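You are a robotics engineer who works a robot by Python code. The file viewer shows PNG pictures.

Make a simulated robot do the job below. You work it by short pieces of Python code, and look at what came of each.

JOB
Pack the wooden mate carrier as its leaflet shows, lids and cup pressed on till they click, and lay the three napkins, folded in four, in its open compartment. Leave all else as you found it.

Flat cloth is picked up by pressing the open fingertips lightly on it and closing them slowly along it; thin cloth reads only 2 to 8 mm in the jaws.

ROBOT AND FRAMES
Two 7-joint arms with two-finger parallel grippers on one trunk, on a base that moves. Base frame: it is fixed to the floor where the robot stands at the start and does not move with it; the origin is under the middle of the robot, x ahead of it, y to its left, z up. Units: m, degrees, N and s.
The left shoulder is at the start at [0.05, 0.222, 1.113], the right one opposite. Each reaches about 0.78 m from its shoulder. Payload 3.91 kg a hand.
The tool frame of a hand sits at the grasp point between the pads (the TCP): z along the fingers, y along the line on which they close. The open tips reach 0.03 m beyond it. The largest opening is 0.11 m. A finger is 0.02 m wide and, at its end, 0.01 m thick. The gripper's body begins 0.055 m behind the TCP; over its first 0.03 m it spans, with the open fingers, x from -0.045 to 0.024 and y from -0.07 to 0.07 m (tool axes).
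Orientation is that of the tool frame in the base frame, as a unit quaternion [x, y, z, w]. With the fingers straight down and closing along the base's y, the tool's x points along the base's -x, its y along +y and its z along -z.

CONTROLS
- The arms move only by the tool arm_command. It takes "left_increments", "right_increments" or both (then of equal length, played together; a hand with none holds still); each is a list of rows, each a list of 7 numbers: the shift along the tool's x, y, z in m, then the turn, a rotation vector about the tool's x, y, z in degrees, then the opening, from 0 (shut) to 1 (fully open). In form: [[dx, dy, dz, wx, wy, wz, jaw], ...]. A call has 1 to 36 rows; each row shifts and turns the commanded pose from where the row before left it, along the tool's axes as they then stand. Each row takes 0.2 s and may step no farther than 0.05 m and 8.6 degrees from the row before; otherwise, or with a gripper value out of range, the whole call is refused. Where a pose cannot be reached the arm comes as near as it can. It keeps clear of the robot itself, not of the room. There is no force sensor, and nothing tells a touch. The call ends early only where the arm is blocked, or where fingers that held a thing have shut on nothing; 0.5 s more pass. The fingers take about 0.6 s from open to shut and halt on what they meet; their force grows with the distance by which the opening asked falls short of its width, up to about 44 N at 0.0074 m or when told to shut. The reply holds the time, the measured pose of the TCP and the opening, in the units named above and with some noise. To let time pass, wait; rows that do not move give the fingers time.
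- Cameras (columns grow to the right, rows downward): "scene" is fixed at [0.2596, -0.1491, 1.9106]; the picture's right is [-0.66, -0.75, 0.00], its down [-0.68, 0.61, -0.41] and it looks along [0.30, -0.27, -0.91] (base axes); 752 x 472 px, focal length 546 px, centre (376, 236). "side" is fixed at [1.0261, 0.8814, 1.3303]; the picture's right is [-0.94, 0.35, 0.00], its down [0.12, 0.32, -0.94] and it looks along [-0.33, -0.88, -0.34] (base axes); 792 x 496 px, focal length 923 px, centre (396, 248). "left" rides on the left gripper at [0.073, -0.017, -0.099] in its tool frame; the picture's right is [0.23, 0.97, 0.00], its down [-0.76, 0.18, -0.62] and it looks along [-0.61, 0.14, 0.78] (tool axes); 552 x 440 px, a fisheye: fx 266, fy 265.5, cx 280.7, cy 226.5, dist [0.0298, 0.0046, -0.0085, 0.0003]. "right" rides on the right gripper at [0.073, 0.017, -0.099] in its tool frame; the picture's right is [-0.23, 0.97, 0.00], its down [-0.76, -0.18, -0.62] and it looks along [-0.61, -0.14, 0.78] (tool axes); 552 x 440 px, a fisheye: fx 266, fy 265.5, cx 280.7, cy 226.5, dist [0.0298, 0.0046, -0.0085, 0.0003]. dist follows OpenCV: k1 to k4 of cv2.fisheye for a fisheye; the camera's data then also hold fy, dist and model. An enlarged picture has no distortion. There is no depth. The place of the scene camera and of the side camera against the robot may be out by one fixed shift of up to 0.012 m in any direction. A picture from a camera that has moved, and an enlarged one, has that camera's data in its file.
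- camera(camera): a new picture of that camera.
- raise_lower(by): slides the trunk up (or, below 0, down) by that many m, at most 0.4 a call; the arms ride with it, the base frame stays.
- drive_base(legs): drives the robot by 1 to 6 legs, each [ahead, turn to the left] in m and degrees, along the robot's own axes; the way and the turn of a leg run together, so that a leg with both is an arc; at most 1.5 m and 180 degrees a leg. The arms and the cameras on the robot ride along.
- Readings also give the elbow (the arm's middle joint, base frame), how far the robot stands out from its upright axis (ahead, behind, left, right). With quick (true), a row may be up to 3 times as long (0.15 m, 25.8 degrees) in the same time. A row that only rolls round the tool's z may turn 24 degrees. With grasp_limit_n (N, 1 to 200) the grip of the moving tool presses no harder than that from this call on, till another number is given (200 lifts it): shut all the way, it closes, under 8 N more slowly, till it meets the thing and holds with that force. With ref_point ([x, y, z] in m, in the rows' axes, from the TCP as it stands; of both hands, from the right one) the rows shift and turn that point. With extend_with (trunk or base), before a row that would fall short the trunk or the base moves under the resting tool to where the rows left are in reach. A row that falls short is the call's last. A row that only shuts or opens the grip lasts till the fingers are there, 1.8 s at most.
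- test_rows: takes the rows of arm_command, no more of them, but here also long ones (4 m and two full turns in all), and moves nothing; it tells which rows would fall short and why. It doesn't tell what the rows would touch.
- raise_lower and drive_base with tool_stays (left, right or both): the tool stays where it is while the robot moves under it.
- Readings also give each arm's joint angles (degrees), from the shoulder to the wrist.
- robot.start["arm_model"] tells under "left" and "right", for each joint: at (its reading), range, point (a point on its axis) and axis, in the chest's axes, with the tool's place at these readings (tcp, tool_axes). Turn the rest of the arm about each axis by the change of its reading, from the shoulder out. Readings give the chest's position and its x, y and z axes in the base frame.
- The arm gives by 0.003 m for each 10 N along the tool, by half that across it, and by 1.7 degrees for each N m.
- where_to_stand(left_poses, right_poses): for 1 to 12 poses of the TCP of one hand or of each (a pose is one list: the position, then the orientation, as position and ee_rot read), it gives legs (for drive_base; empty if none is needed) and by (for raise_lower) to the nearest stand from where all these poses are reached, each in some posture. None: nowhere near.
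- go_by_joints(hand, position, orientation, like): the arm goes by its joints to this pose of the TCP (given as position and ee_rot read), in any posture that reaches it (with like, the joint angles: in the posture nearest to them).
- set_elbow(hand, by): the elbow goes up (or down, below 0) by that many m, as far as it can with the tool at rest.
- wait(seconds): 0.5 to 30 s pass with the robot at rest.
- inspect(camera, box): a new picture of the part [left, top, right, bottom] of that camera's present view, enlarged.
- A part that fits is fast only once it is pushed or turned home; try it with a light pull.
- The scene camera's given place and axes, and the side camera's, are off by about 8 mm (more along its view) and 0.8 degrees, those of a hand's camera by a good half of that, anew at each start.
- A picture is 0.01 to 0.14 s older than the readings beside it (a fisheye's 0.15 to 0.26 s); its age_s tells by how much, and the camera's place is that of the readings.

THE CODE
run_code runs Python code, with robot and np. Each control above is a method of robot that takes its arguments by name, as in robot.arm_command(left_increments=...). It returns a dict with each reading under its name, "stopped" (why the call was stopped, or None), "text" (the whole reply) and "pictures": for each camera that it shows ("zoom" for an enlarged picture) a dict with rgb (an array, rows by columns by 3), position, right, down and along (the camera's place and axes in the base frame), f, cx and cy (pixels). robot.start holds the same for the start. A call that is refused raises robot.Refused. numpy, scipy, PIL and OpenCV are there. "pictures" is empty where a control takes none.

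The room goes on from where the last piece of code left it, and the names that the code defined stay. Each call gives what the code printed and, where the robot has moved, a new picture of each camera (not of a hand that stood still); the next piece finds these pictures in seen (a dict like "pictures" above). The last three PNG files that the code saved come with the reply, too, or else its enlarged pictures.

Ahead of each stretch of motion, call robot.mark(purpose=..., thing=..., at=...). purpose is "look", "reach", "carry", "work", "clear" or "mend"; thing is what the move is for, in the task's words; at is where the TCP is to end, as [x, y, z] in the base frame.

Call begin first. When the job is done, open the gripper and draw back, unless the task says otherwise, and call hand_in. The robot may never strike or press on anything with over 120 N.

Request:
begin()

```text
The code runs in /workdir/runs/start0.
time_s: 0.0
left_position: [0.4657, -0.0079, 0.9834]
left_ee_rot: [0.0, 1.0, -0.001, -0.001]
left_grip_width: 0.11
left_joint angles: [94.1, 9.6, -84.1, 78.4, 92.8, -97.2, 69.2]
left_elbow: [0.346, 0.252, 1.136]
right_position: [0.1917, -0.6495, 1.0221]
right_ee_rot: [0.0, 1.0, 0.0, 0.0]
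right_grip_width: 0.11
right_joint angles: [29.3, 128.3, -55.5, 84.3, -54.4, 76.5, 143.0]
right_elbow: [-0.024, -0.466, 1.268]
trunk travel left (down, up): [-0.355, 0.128]
robot x, y, heading: [-0.0025, 0.0043, -0.0]
stands out: [0.51, 0.29, 0.31, 0.72]
chest position: [0.0, -0.0, 1.1126]
chest axes: [[1.0, 0.0, 0.0], [0.0, 1.0, 0.0], [0.0, 0.0, 1.0]]
at 0 s; pictures: scene, right, left, side
```

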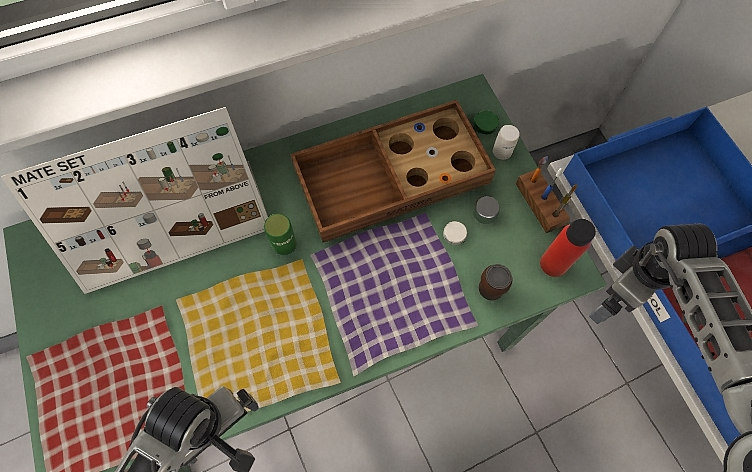

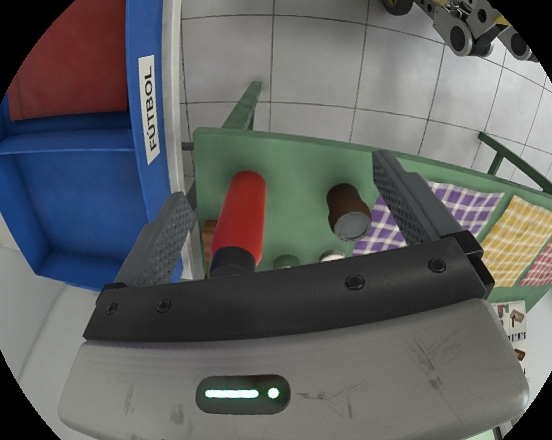

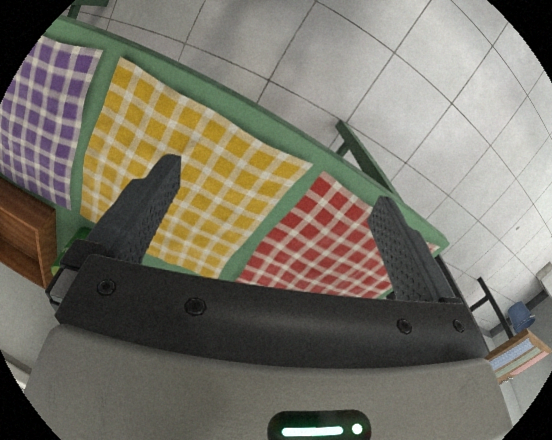

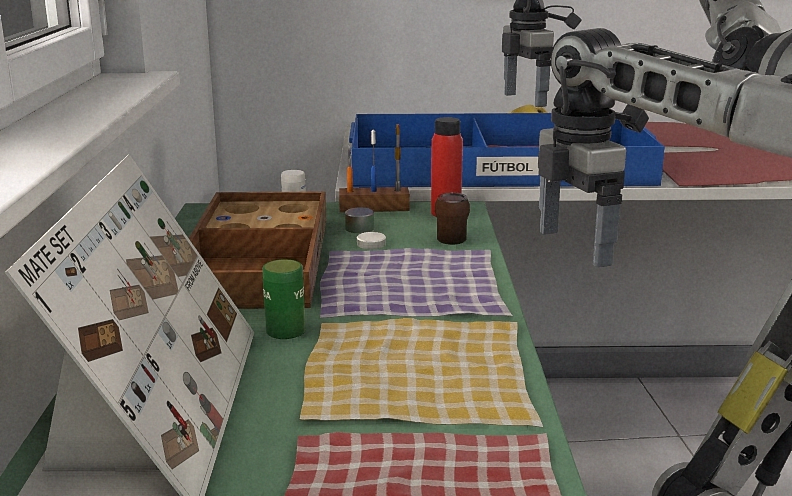

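```python
from PIL import Image
import cv2
def zoom(cam, box, name):
    r = robot.inspect(camera=cam, box=box)
    p = r['pictures']['zoom']
    Image.fromarray(p['rgb']).save(name)
    return p
z1=zoom('scene',[0,100,280,300],'z1.png')
z2=zoom('scene',[10,150,140,240],'z2.png')
z3=zoom('scene',[120,115,260,215],'z3.png')
print(z1['rgb'].shape, {k:v for k,v in z1.items() if k!='rgb'})
print(robot.start.keys())
for k,p in robot.start['pictures'].items():
    print(k,{kk:v for kk,v in p.items() if kk!='rgb'})
print(robot.start['arm_model'])
```

```text
(472, 752, 3) {'position': array([ 0.2596, -0.1491,  1.9106]), 'right': array([-0.6639, -0.7478,  0.    ]), 'down': array([-0.6833,  0.6066, -0.4063]), 'along': array([ 0.3039, -0.2697, -0.9137]), 'f': 1287.4, 'cx': 887.4, 'cy': 321.0, 'age_s': 0.062}
dict_keys(['stopped', 'text', 'time_s', 'left_position', 'left_ee_rot', 'left_grip_width', 'left_joint angles', 'left_elbow', 'right_position', 'right_ee_rot', 'right_grip_width', 'right_joint angles', 'right_elbow', 'trunk travel left (down, up)', 'robot x, y, heading', 'stands out', 'chest position', 'chest axes', 'pictures', 'arm_model'])
scene {'position': array([ 0.2596, -0.1491,  1.9106]), 'right': array([-0.6639, -0.7478,  0.    ]), 'down': array([-0.6833,  0.6066, -0.4063]), 'along': array([ 0.3039, -0.2697, -0.9137]), 'f': 545.5, 'cx': 376.0, 'cy': 236.0, 'age_s': 0.062}
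right {'position': array([ 0.1186, -0.6327,  1.1204]), 'right': array([ 0.2281,  0.9737, -0.0017]), 'down': array([ 0.7615, -0.1773,  0.6234]), 'along': array([ 0.6067, -0.1434, -0.7819]), 'f': 266.0, 'cx': 280.7, 'cy': 226.5, 'fy': 265.5, 'dist': array([ 0.0298,  0.0046, -0.0085,  0.0003]), 'model': 'fisheye', 'age_s': 0.209}
left {'position': array([ 0.3923, -0.0248,  1.0823]), 'right': array([-0.2269,  0.9739, -0.0016]), 'down': array([0.7625, 0.1787, 0.6217]), 'along': array([ 0.6058,  0.1399, -0.7833]), 'f': 266.0, 'cx': 280.7, 'cy': 226.5, 'fy': 265.5, 'dist': array([ 0.0298,  0.0046, -0.0085,  0.0003]), 'model': 'fisheye', 'age_s': 0.206}
side {'position': array([1.0261, 0.8814, 1.3303]), 'right': array([-0.9382,  0.346 ,  0.    ]), 'down': array([ 0.117 ,  0.3173, -0.9411]), 'along': array([-0.3256, -0.883 , -0.3382]), 'f': 923.2, 'cx': 396.0, 'cy': 248.0, 'age_s': 0.062}
{'left': {'at': [94.14, 9.57, -84.1, 78.36, 92.82, -97.24, 69.2], 'range': [[-66.0, 170.0], [-23.0, 147.0], [-147.0, 147.0], [2.0, 144.0], [-164.0, 164.0], [-115.0, 115.0], [-172.0, 172.0]], 'point': [[0.05, 0.1578, 0.0], [0.05, 0.2222, 0.0], [0.1378, 0.2371, 0.0063], [0.3458, 0.2521, 0.0235], [0.397, 0.1739, 0.036], [0.4661, -0.0077, 0.0608], [0.466, -0.0078, 0.0058]], 'axis': [[0.0, -1.0, 0.0], [-0.0721, 0.0, 0.9974], [-0.9835, -0.1663, -0.0711], [0.0888, -0.1013, -0.9909], [-0.3528, 0.9271, -0.1264], [-0.9347, -0.3553, 0.0023], [0.0021, 0.0011, 1.0]], 'slides': [False, False, False, False, False, False, False], 'tcp': [0.4657, -0.0079, -0.1292], 'tool_axes': [[-1.0, -0.0002, 0.0021], [-0.0002, 1.0, -0.0011], [-0.0021, -0.0011, -1.0]]}, 'right': {'at': [29.25, 128.33, -55.53, 84.33, -54.4, 76.54, 142.96], 'range': [[-66.0, 170.0], [-23.0, 147.0], [-147.0, 147.0], [2.0, 144.0], [-164.0, 164.0],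 [-115.0, 115.0], [-172.0, 172.0]], 'point': [[0.05, -0.1578, 0.0], [0.05, -0.2222, 0.0], [0.0229, -0.2923, 0.0483], [-0.024, -0.4659, 0.1553], [0.0399, -0.5346, 0.1451], [0.1919, -0.6494, 0.0995], [0.1918, -0.6494, 0.0445]], 'axis': [[0.0, -1.0, 0.0], [-0.8725, 0.0, -0.4886], [-0.303, -0.7845, 0.5411], [0.5024, 0.351, 0.7902], [0.7759, -0.5863, -0.2329], [0.6027, 0.798, -0.0008], [-0.0006, -0.0005, -1.0]], 'slides': [False, False, False, False, False, False, False], 'tcp': [0.1917, -0.6495, -0.0905], 'tool_axes': [[-1.0, 0.0004, 0.0006], [0.0004, 1.0, -0.0005], [-0.0006, -0.0005, -1.0]]}}
at 0 s; pictures: z1.png, z2.png, z3.png
```

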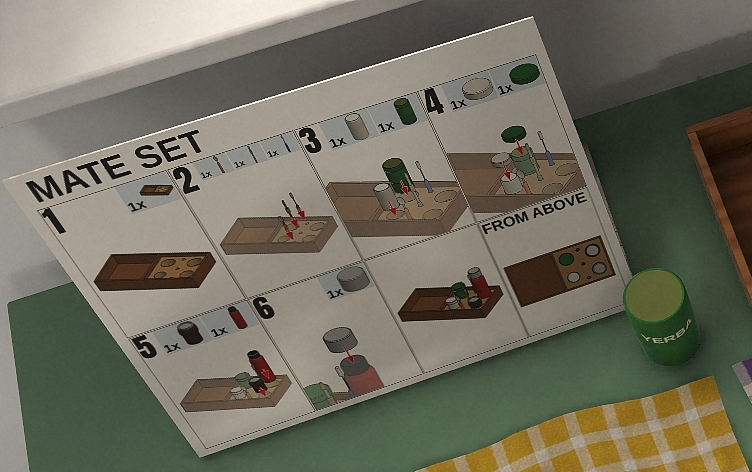

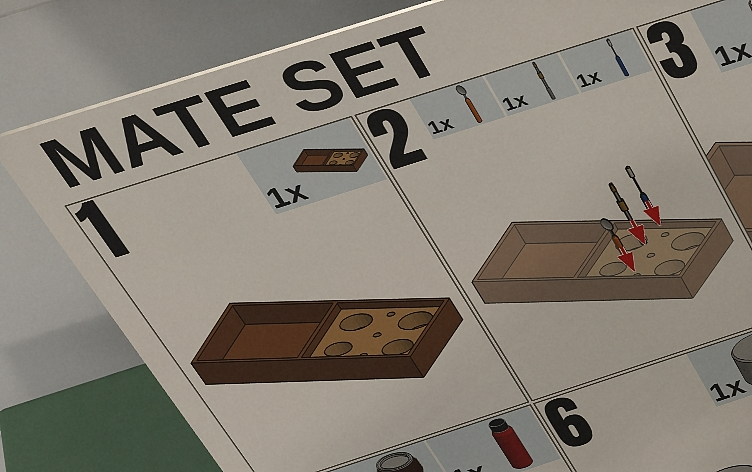

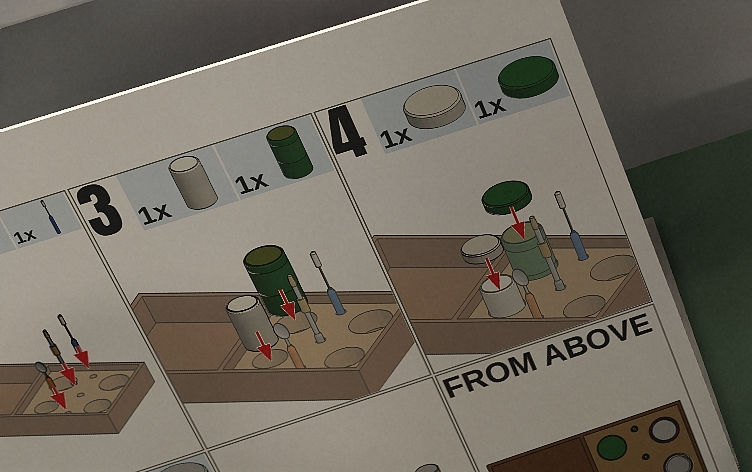

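```python
z1=zoom('scene',[55,205,175,285],'z1.png')
z2=zoom('scene',[155,175,275,255],'z2.png')
z3=zoom('scene',[360,90,500,220],'z3.png')
```

```text
at 0 s; pictures: z1.png, z2.png, z3.png
```

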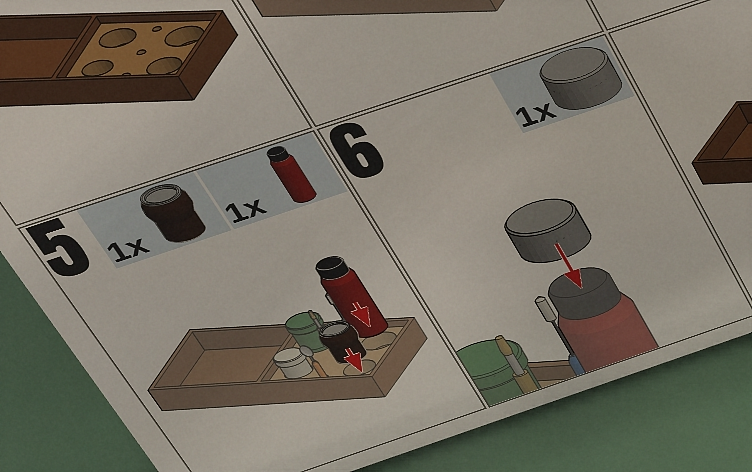

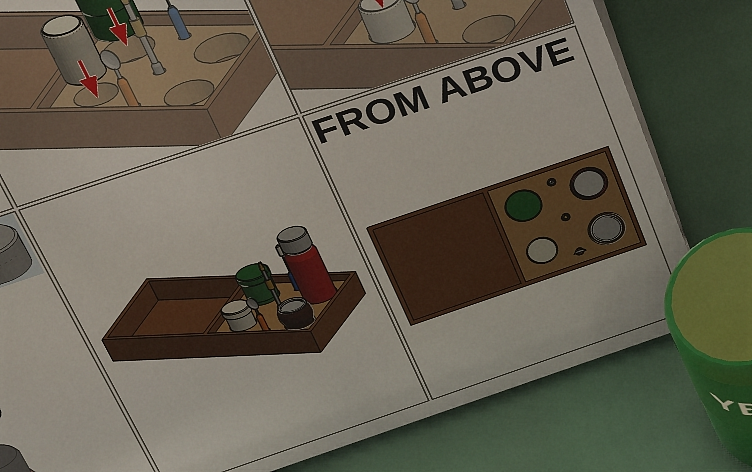

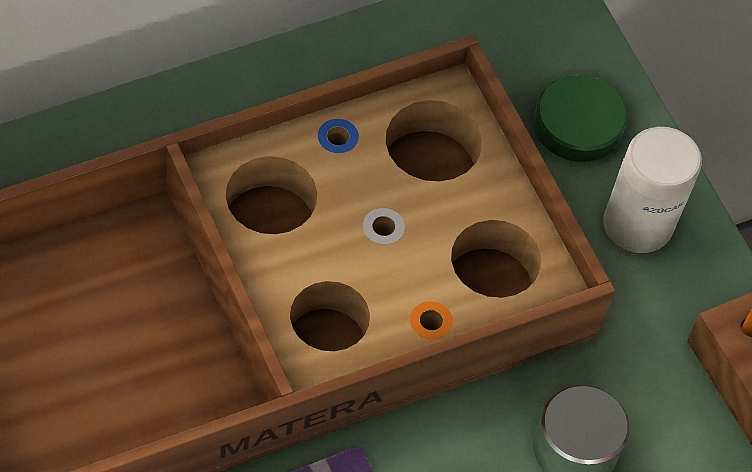

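```python
z1=zoom('scene',[460,100,610,240],'z1.png')
z2=zoom('scene',[430,185,610,310],'z2.png')
z3=zoom('side',[310,105,490,260],'z3.png')
```

```text
at 0 s; pictures: z1.png, z2.png, z3.png
```

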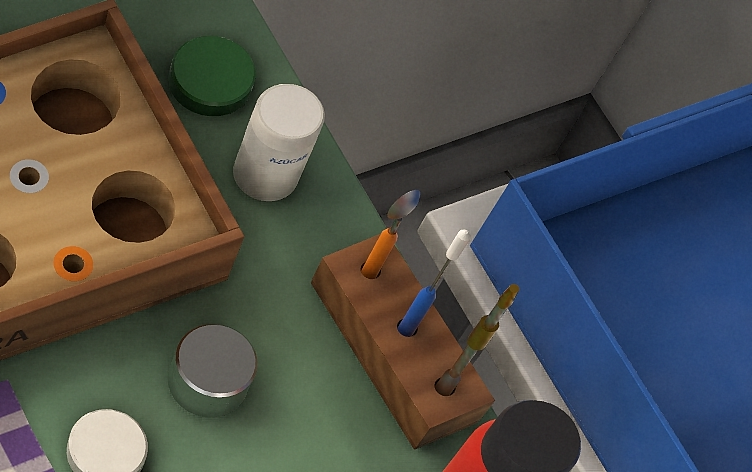

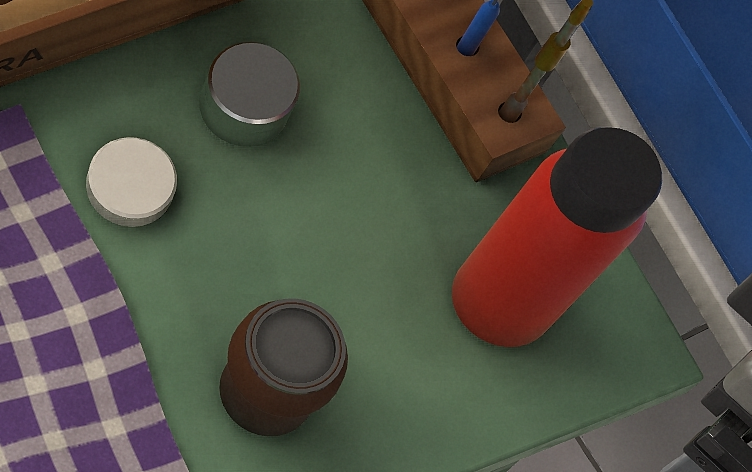

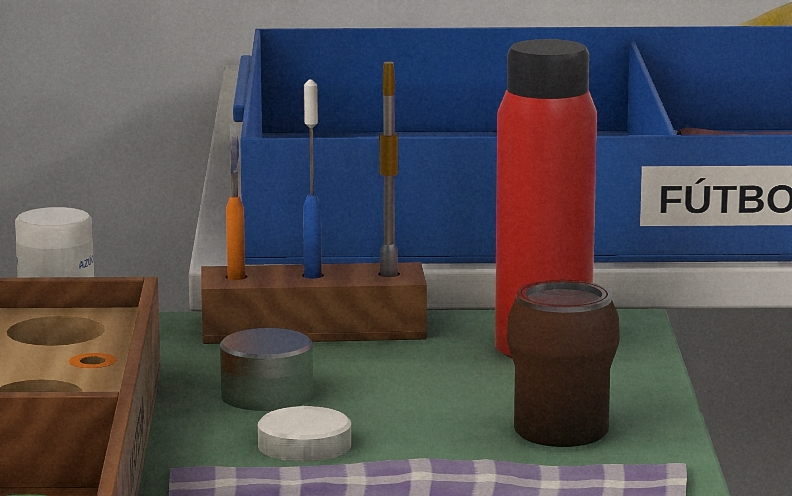

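```python
import json, pickle
from scipy.spatial.transform import Rotation as Rot
from scipy.optimize import least_squares
np.set_printoptions(precision=4, suppress=True, linewidth=160)
def ray(p,u,v):
    x=(u-p['cx'])/p['f']; y=(v-p['cy'])/p.get('fy',p['f'])
    if p.get('model')=='fisheye':
        rd=np.hypot(x,y); k=p['dist']; th=rd
        for _ in range(20):
            f=th*(1+k[0]*th**2+k[1]*th**4+k[2]*th**6+k[3]*th**8)-rd
            df=1+3*k[0]*th**2+5*k[1]*th**4+7*k[2]*th**6+9*k[3]*th**8
            th-=f/df
        d=np.array([np.sin(th)*x/max(rd,1e-9),np.sin(th)*y/max(rd,1e-9),np.cos(th)])
    else:
        d=np.array([x,y,1.0]); d/=np.linalg.norm(d)
    R=np.array([p['right'],p['down'],p['along']]).T
    d=R@d
    return np.array(p['position'],float), d/np.linalg.norm(d)
def proj(p,X):
    R=np.array([p['right'],p['down'],p['along']])
    c=(np.atleast_2d(X)-p['position'])@R.T
    if p.get('model')=='fisheye':
        r=np.hypot(c[:,0],c[:,1]); th=np.arctan2(r,c[:,2]); k=p['dist']
        rd=th*(1+k[0]*th**2+k[1]*th**4+k[2]*th**6+k[3]*th**8)
        x=c[:,0]/np.maximum(r,1e-9)*rd; y=c[:,1]/np.maximum(r,1e-9)*rd
    else:
        x=c[:,0]/c[:,2]; y=c[:,1]/c[:,2]
    o=np.stack([x*p['f']+p['cx'],y*p.get('fy',p['f'])+p['cy']],1)
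    return o[0] if np.ndim(X)==1 else o
def onz(p,u,v,z):
    o,d=ray(p,u,v); return o+d*(z-o[2])/d[2]
def tri(obs):
    A=np.zeros((3,3)); b=np.zeros(3); rs=[]
    for p,u,v in obs:
        o,d=ray(p,u,v); M=np.eye(3)-np.outer(d,d); A+=M; b+=M@o; rs.append((o,M))
    X=np.linalg.solve(A,b)
    return X,[float(np.linalg.norm(M@(X-o))) for o,M in rs]
P={}
def Z(cam,box,name):
    P[name]=zoom(cam,box,name+'.png'); return P[name]
S0=robot.start['pictures']
Z('scene',[370,95,500,205],'s_car')
Z('side',[180,160,345,265],'d_car')
Z('side',[180,230,350,350],'d_car2')
```

```text
at 0 s; pictures: s_car.png, d_car.png, d_car2.png
```

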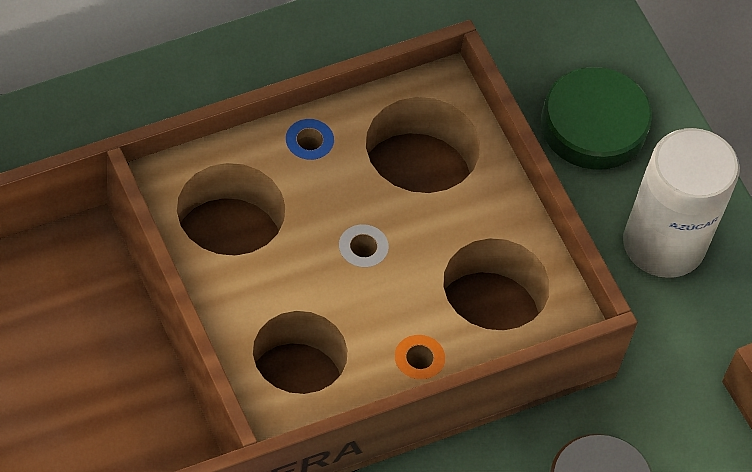

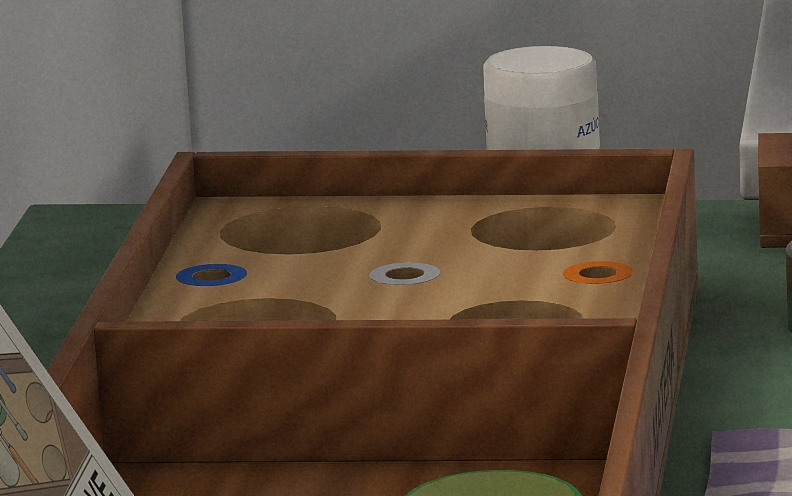

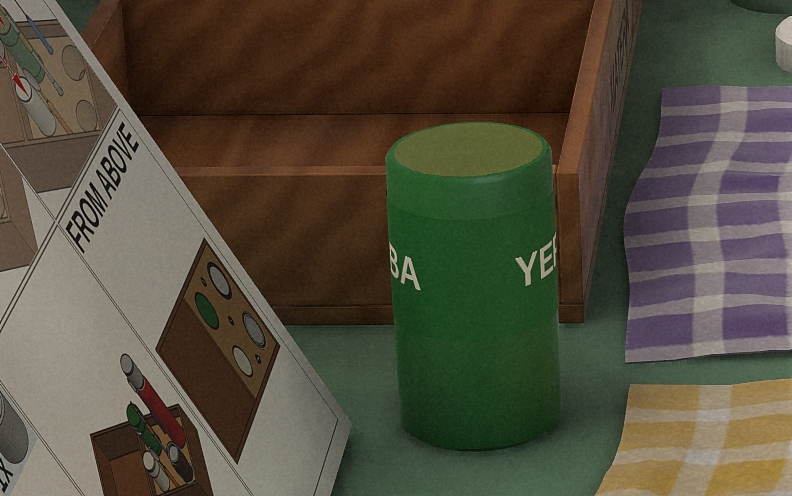

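```python
Z('scene',[495,140,615,235],'s_ut')
Z('side',[325,110,445,220],'d_ut')
Z('side',[330,175,480,260],'d_lids')
```

```text
at 0 s; pictures: s_ut.png, d_ut.png, d_lids.png
```

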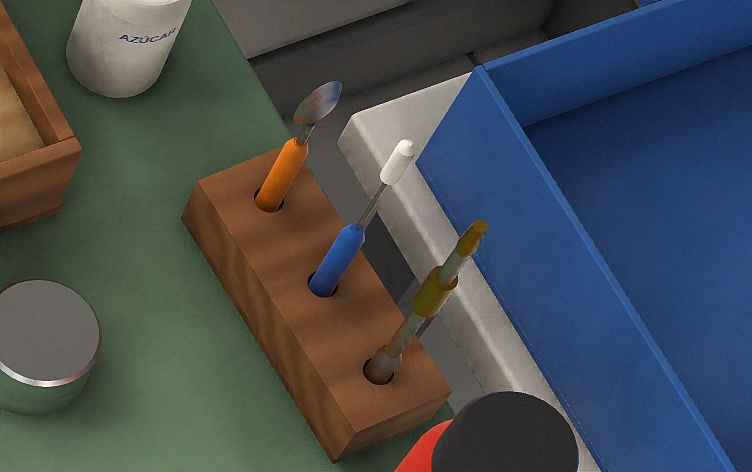

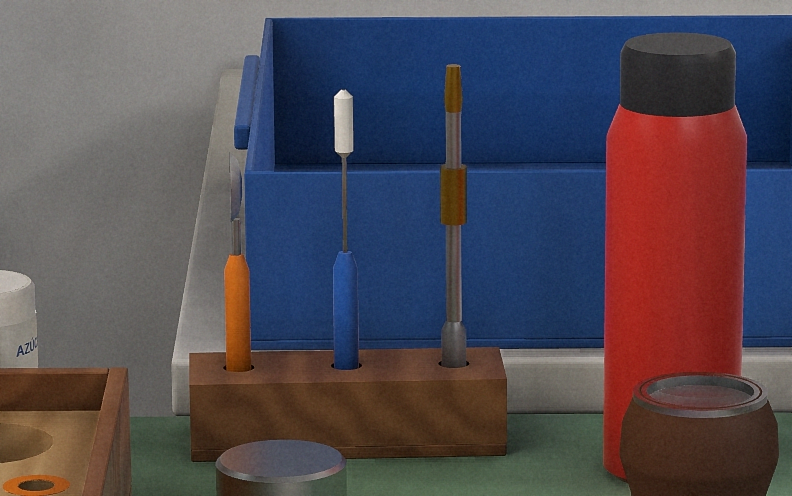

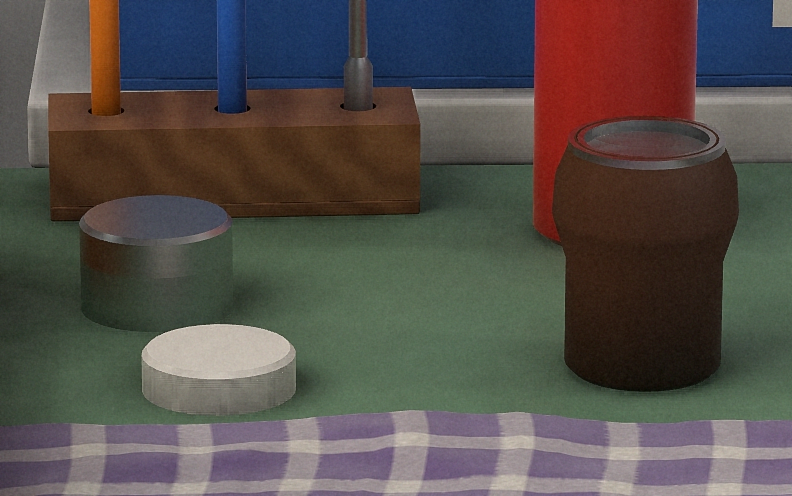

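```python
Z('side',[500,140,680,280],'d_L')
Z('side',[470,10,610,120],'d_R')
Z('scene',[570,240,690,330],'s_R')
```

```text
at 0 s; pictures: d_L.png, d_R.png, s_R.png
```

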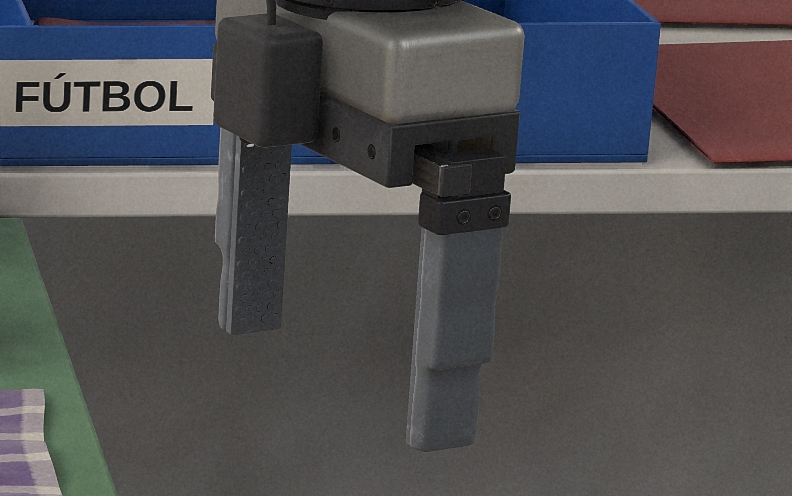

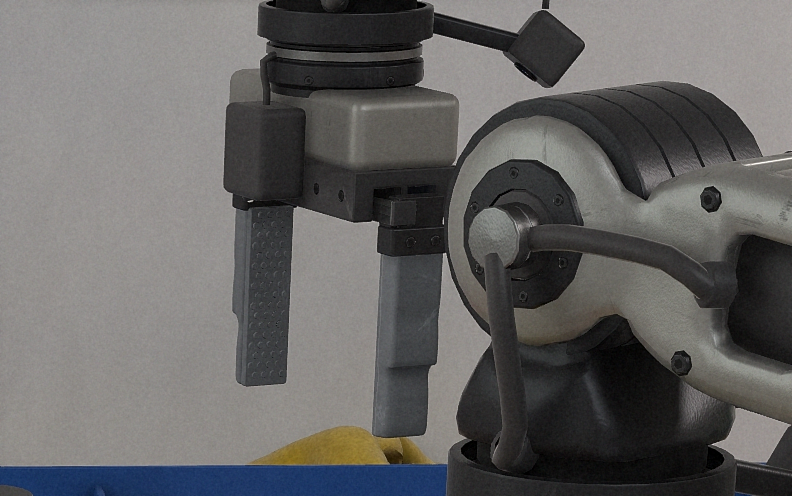

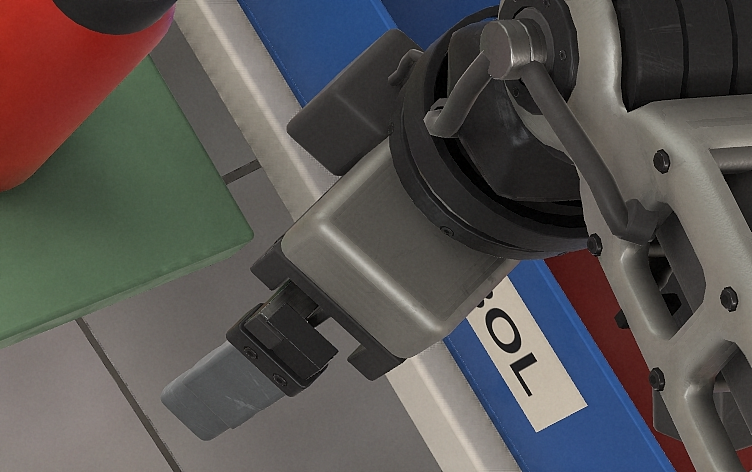

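```python
pairs={
 'ring_blue':[('s_car',309.5,139),('d_car',211.5,274.5)],
 'ring_grey':[('s_car',364,245.5),('d_car',405,273.3)],
 'ring_or':[('s_car',420,356.5),('d_car',598,272)],
 'hole_th':[('s_car',423,144.5),('d_car',300.5,229.5)],
 'hole_go':[('s_car',496.5,284),('d_car',543,227.5)],
 'car_FR':[('s_car',471,20),('d_car',177,152)],
 'car_NR':[('s_car',637,321),('d_car',693,149)],
 'sugar_top':[('s_car',697,163),('d_car',540,60)],
 'st_spoon':[('s_ut',269,198.5),('d_ut',238.5,367.5)],
 'st_brush':[('s_ut',323,283.5),('d_ut',346,366)],
 'st_bomb':[('s_ut',379,370.5),('d_ut',454,364)],
 'brush_top':[('s_ut',408,144),('d_ut',344,90)],
 'bomb_top':[('s_ut',481,225),('d_ut',454,66)],
 'st_c1':[('s_ut',198,181),('d_ut',189,385)],
 'st_c2':[('s_ut',353,433),('d_ut',508,379)],
 'st_c1b':[('s_ut',181,217),('d_ut',191,461)],
 'st_c2b':[('s_ut',334,463),('d_ut',506,455)],
 'cup_top':[('s_ut',48,331),('d_lids',156,217)],
}
for k,v in pairs.items():
    X,r=tri([(P[n],a,b) for n,a,b in v]); print(k,X,np.round(r,4))
def Rq(q): return Rot.from_quat(q).as_matrix()
st=robot.start
for h,ims in (('left',['d_L']),('right',['d_R','s_R'])):
    p=np.array(st[h+'_position']); R=Rq(st[h+'_ee_rot'])
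    for im in ims:
        for sy in (-1,1):
            for yy in (0.055,0.065):
                print(h,im,sy,yy,[proj(P[im],p+R@np.array([sx*0.01,sy*yy,0.03])).round(1) for sx in (-1,1)])
```

```text
ring_blue [ 0.7676 -0.7418  0.8107] [0.003 0.003]
ring_grey [ 0.6968 -0.7159  0.8109] [0.0026 0.0026]
ring_or [ 0.6263 -0.6896  0.8113] [0.0023 0.0023]
hole_th [ 0.7231 -0.7875  0.8105] [0.0024 0.0024]
hole_go [ 0.6316 -0.7532  0.8111] [0.0018 0.0018]
car_FR [ 0.7589 -0.8583  0.8269] [0.0022 0.0022]
car_NR [ 0.5598 -0.7837  0.8281] [0.0017 0.0017]
sugar_top [ 0.6014 -0.8691  0.848 ] [0.0012 0.0012]
st_spoon [ 0.4903 -0.8436  0.8044] [0.0009 0.0009]
st_brush [ 0.4439 -0.8286  0.8044] [0.0006 0.0006]
st_bomb [ 0.3974 -0.8137  0.8047] [0.0004 0.0004]
brush_top [ 0.4435 -0.8279  0.9308] [0. 0.]
bomb_top [ 0.3969 -0.814   0.9407] [0.0001 0.0001]
st_c1 [ 0.5189 -0.826   0.804 ] [0.0008 0.0008]
st_c2 [ 0.3843 -0.7805  0.8055] [0.0006 0.0006]
st_c1b [ 0.5189 -0.8266  0.7686] [0.0011 0.0011]
st_c2b [ 0.3841 -0.783   0.7693] [0.0006 0.0006]
cup_top [ 0.5115 -0.7173  0.8013] [0.0009 0.0009]
left d_L -1 0.055 [array([252.7, 355.5]), array([303.1, 348.9])]
left d_L -1 0.065 [array([238.7, 346.7]), array([288.8, 340.1])]
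left d_L 1 0.055 [array([422.6, 463.1]), array([476.7, 455.2])]
left d_L 1 0.065 [array([439.6, 473.9]), array([494. , 465.8])]
right d_R -1 0.055 [array([271.3, 416.3]), array([313.1, 413.2])]
right d_R -1 0.065 [array([260.7, 412.2]), array([302.3, 409.1])]
right d_R 1 0.055 [array([395.5, 464.6]), array([439.2, 461.2])]
right d_R 1 0.065 [array([407.6, 469.3]), array([451.4, 465.9])]
right s_R -1 0.055 [array([380.3, 202.4]), array([428. , 244.3])]
right s_R -1 0.065 [array([398.5, 183.9]), array([446.3, 225.6])]
right s_R 1 0.055 [array([172.5, 412.1]), array([220.4, 456.7])]
right s_R 1 0.065 [array([152.9, 431.8]), array([200.9, 476.7])]
at 0 s; pictures: none, as the robot has not moved
```

```python
Z('right',[330,0,552,130],'r_base')
Z('side',[600,250,792,496],'d_base')
Z('right',[170,60,450,290],'r_tab')
```

```text
at 0 s; pictures: r_base.png, d_base.png, r_tab.png
```

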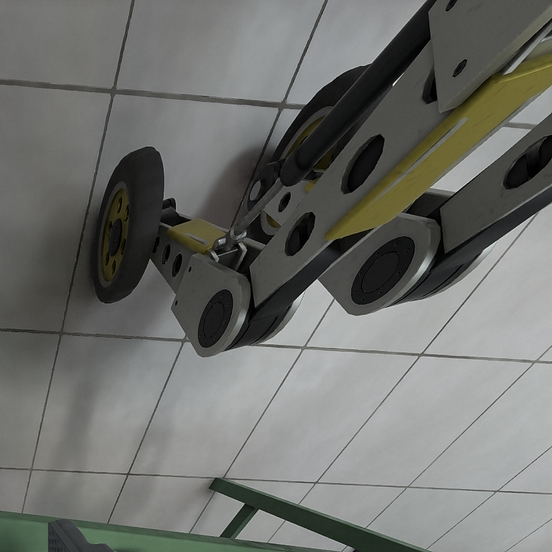

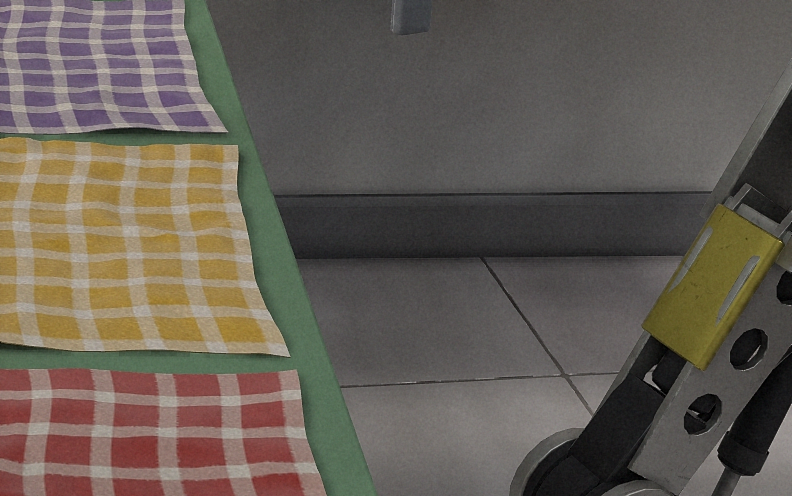

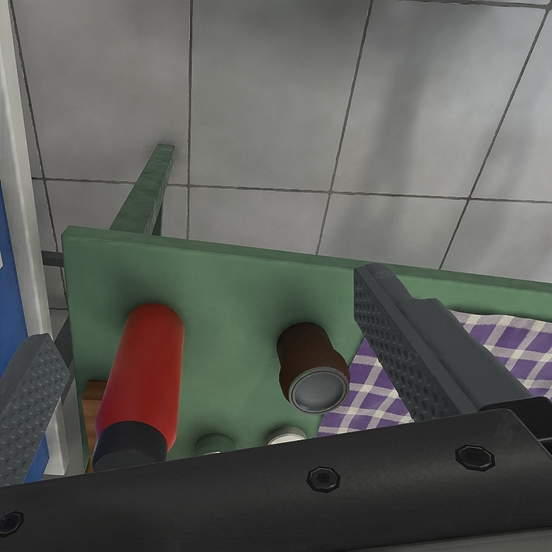

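```python
Z('scene',[165,200,495,420],'s_nap')
Z('side',[280,235,570,445],'d_nap')
Z('left',[20,20,340,280],'l_nap')
```

```text
at 0 s; pictures: s_nap.png, d_nap.png, l_nap.png
```

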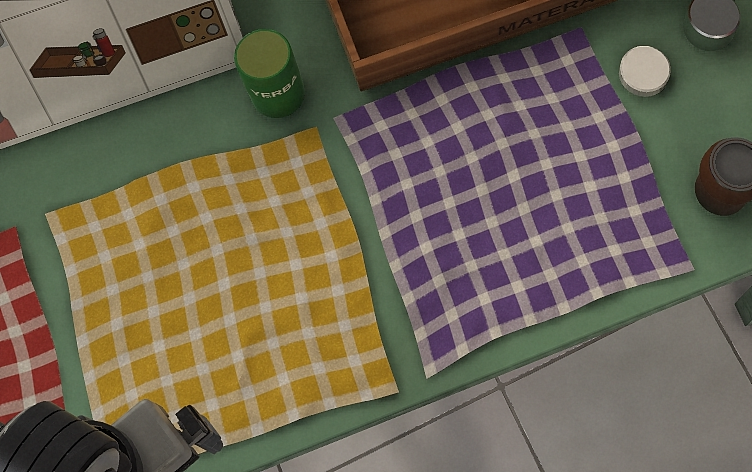

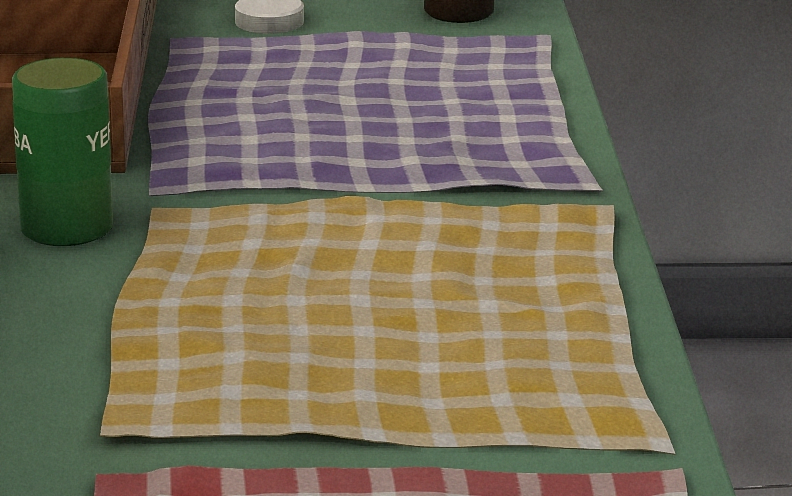

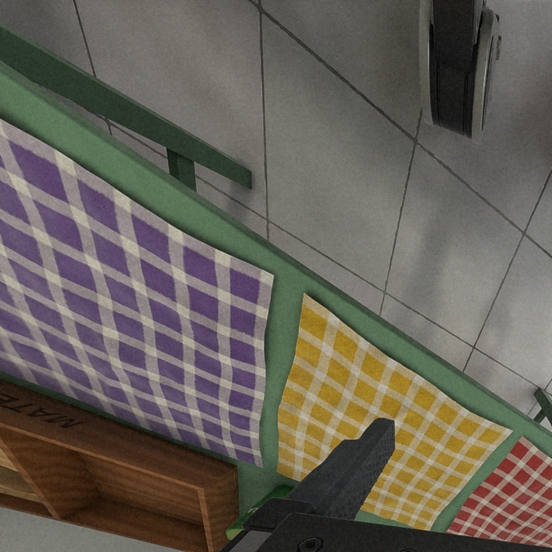

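```python
Z('right',[110,170,230,290],'r_f1')
Z('right',[350,135,470,255],'r_f2')
Z('side',[525,195,635,275],'d_L2')
```

```text
at 0 s; pictures: r_f1.png, r_f2.png, d_L2.png
```

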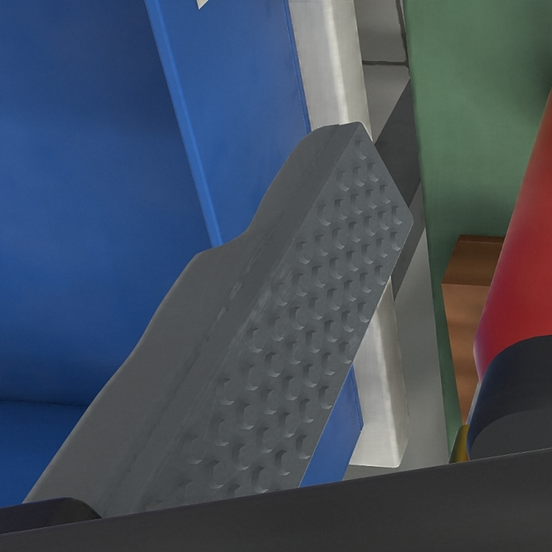

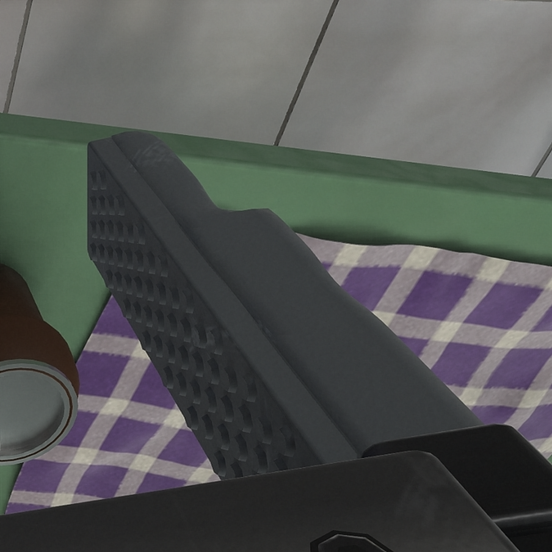

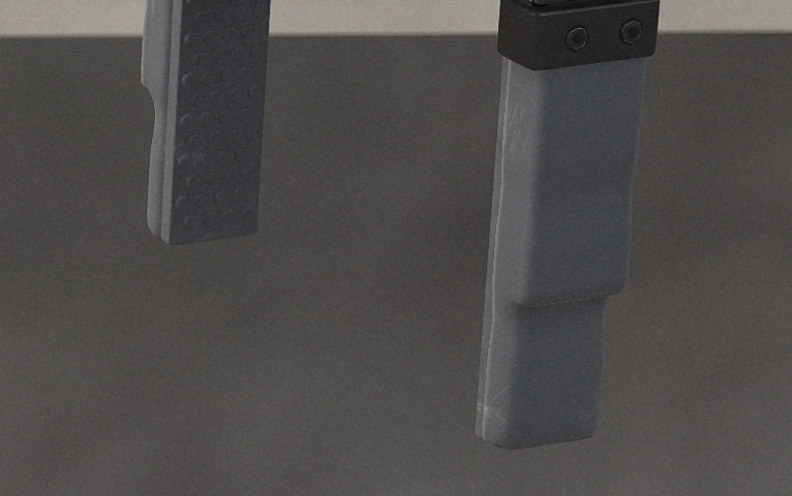

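```python
Z('left',[90,140,210,260],'l_f1')
Z('left',[340,180,460,300],'l_f2')
Z('side',[480,45,580,115],'d_R2')
```

```text
at 0 s; pictures: l_f1.png, l_f2.png, d_R2.png
```

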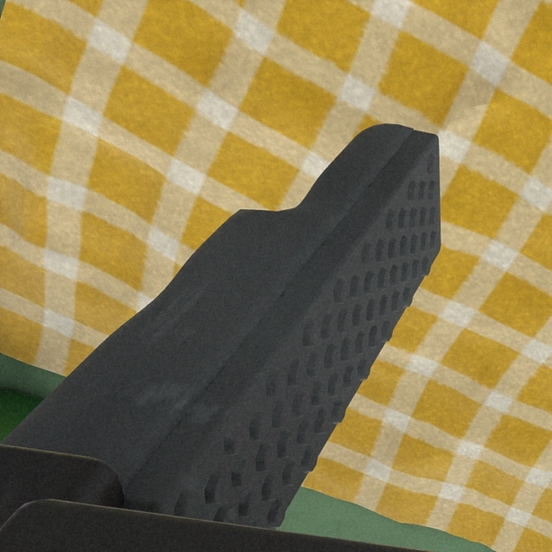

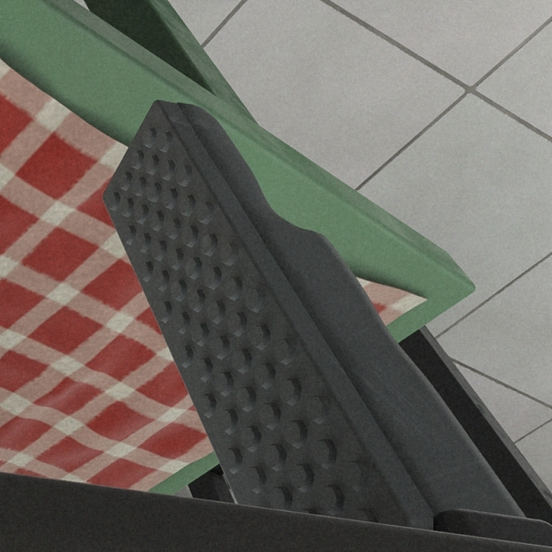

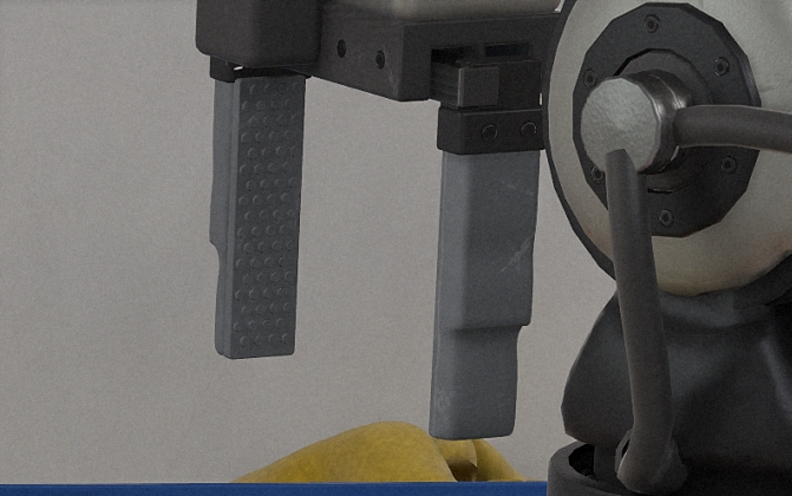

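```python
Z('scene',[460,205,620,320],'s_gt')
Z('right',[185,115,305,235],'r_th')
Z('right',[290,160,400,270],'r_go')
```

```text
at 0 s; pictures: s_gt.png, r_th.png, r_go.png
```

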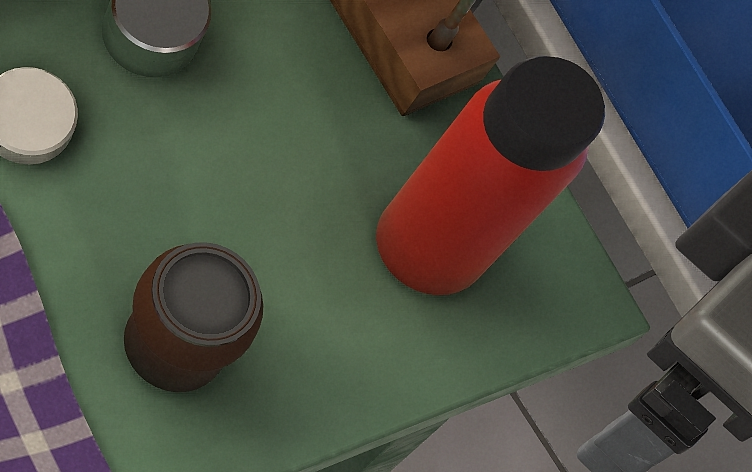

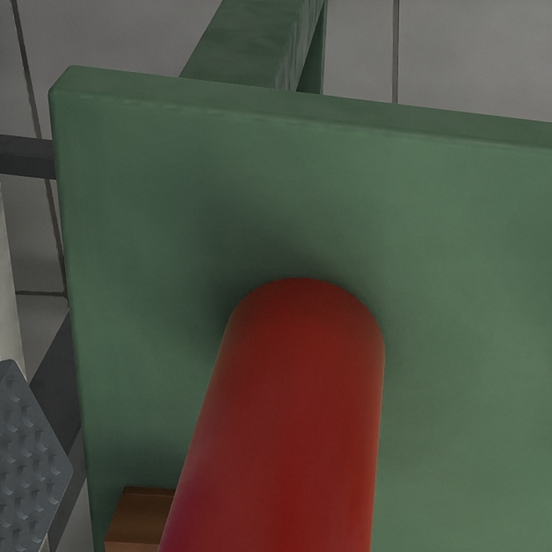

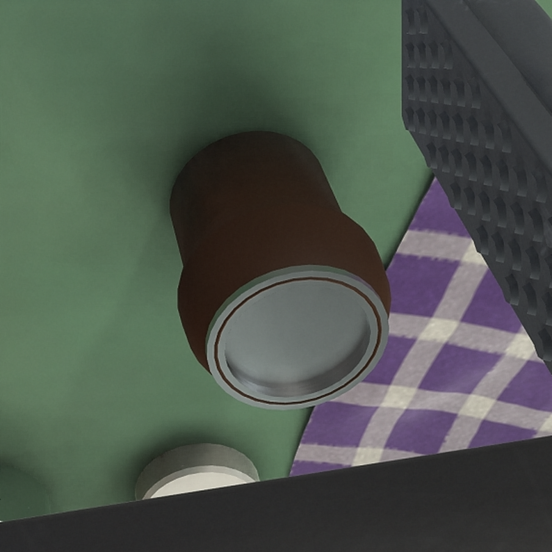

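```python
Z('scene',[280,300,660,472],'s_fl')
Z('scene',[255,115,425,260],'s_comp')
Z('scene',[0,290,230,472],'s_red')
```

```text
at 0 s; pictures: s_fl.png, s_comp.png, s_red.png
```

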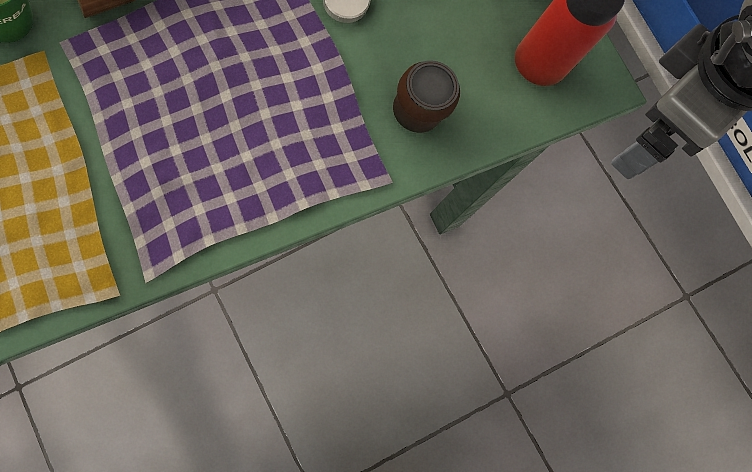

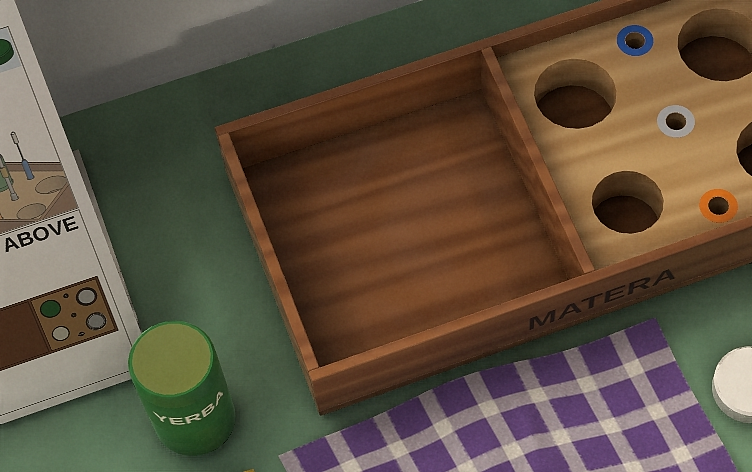

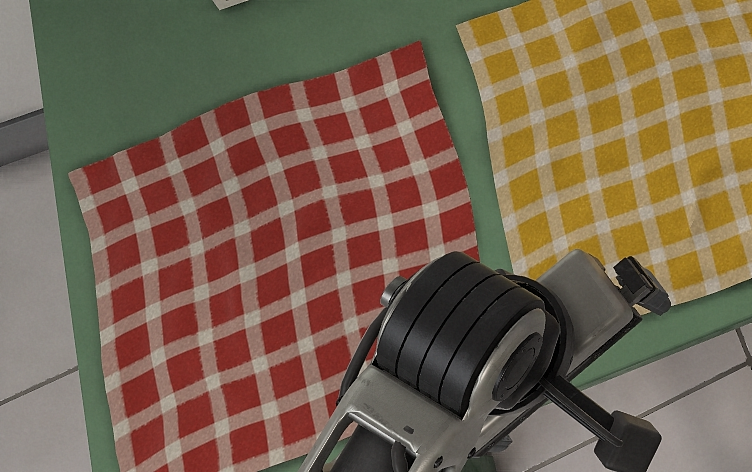

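```python
fl=[('s_fl',213,288),('s_fl',507,394),('s_fl',686,297),('s_fl',18,388),
('r_tab',189,185),('r_tab',332,192),('r_tab',471,201),('r_tab',46,180),
('r_base',62,333),('r_base',184,341),('r_base',303,349),('r_base',421,353),('r_base',30,471),('r_base',127,475),('r_base',223,480),('r_base',318,485),('r_base',111,91),('r_base',283,104),
('l_nap',415,142),('l_nap',269,244),('l_nap',384,298),('l_nap',523,232),('l_f2',470,90),('d_base',565,377)]
for n,u,v in fl: print(n,u,v,onz(P[n],u,v,0))
```

```text
s_fl 213 288 [ 0.4668 -0.3862  0.    ]
s_fl 507 394 [ 0.0122 -0.637   0.    ]
s_fl 686 297 [-0.0875 -0.9876  0.    ]
s_fl 18 388 [ 0.5617 -0.0323  0.    ]
r_tab 189 185 [ 0.3375 -0.7279  0.    ]
r_tab 332 192 [ 0.4358 -0.3786  0.    ]
r_tab 471 201 [ 0.5388 -0.0319  0.    ]
r_tab 46 180 [ 0.2451 -1.0729  0.    ]
r_base 62 333 [ 0.0896 -0.283   0.    ]
r_base 184 341 [0.1872 0.0604 0.    ]
r_base 303 349 [0.2853 0.4038 0.    ]
r_base 421 353 [0.3745 0.7461 0.    ]
r_base 30 471 [ 0.4389 -0.3882  0.    ]
r_base 127 475 [ 0.5341 -0.041   0.    ]
r_base 223 480 [0.6338 0.3092 0.    ]
r_base 318 485 [0.7346 0.6627 0.    ]
r_base 111 91 [-0.2592 -0.1934  0.    ]
r_base 283 104 [-0.1619  0.1585  0.    ]
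l_nap 415 142 [ 0.0913 -0.295   0.    ]
l_nap 269 244 [ 0.4004 -0.7589  0.    ]
l_nap 384 298 [ 0.457  -0.3931  0.    ]
l_nap 523 232 [0.1839 0.0526 0.    ]
l_f2 470 90 [0.8177 0.9971 0.    ]
d_base 565 377 [-0.4516 -0.9026  0.    ]
at 0 s; pictures: none, as the robot has not moved
```

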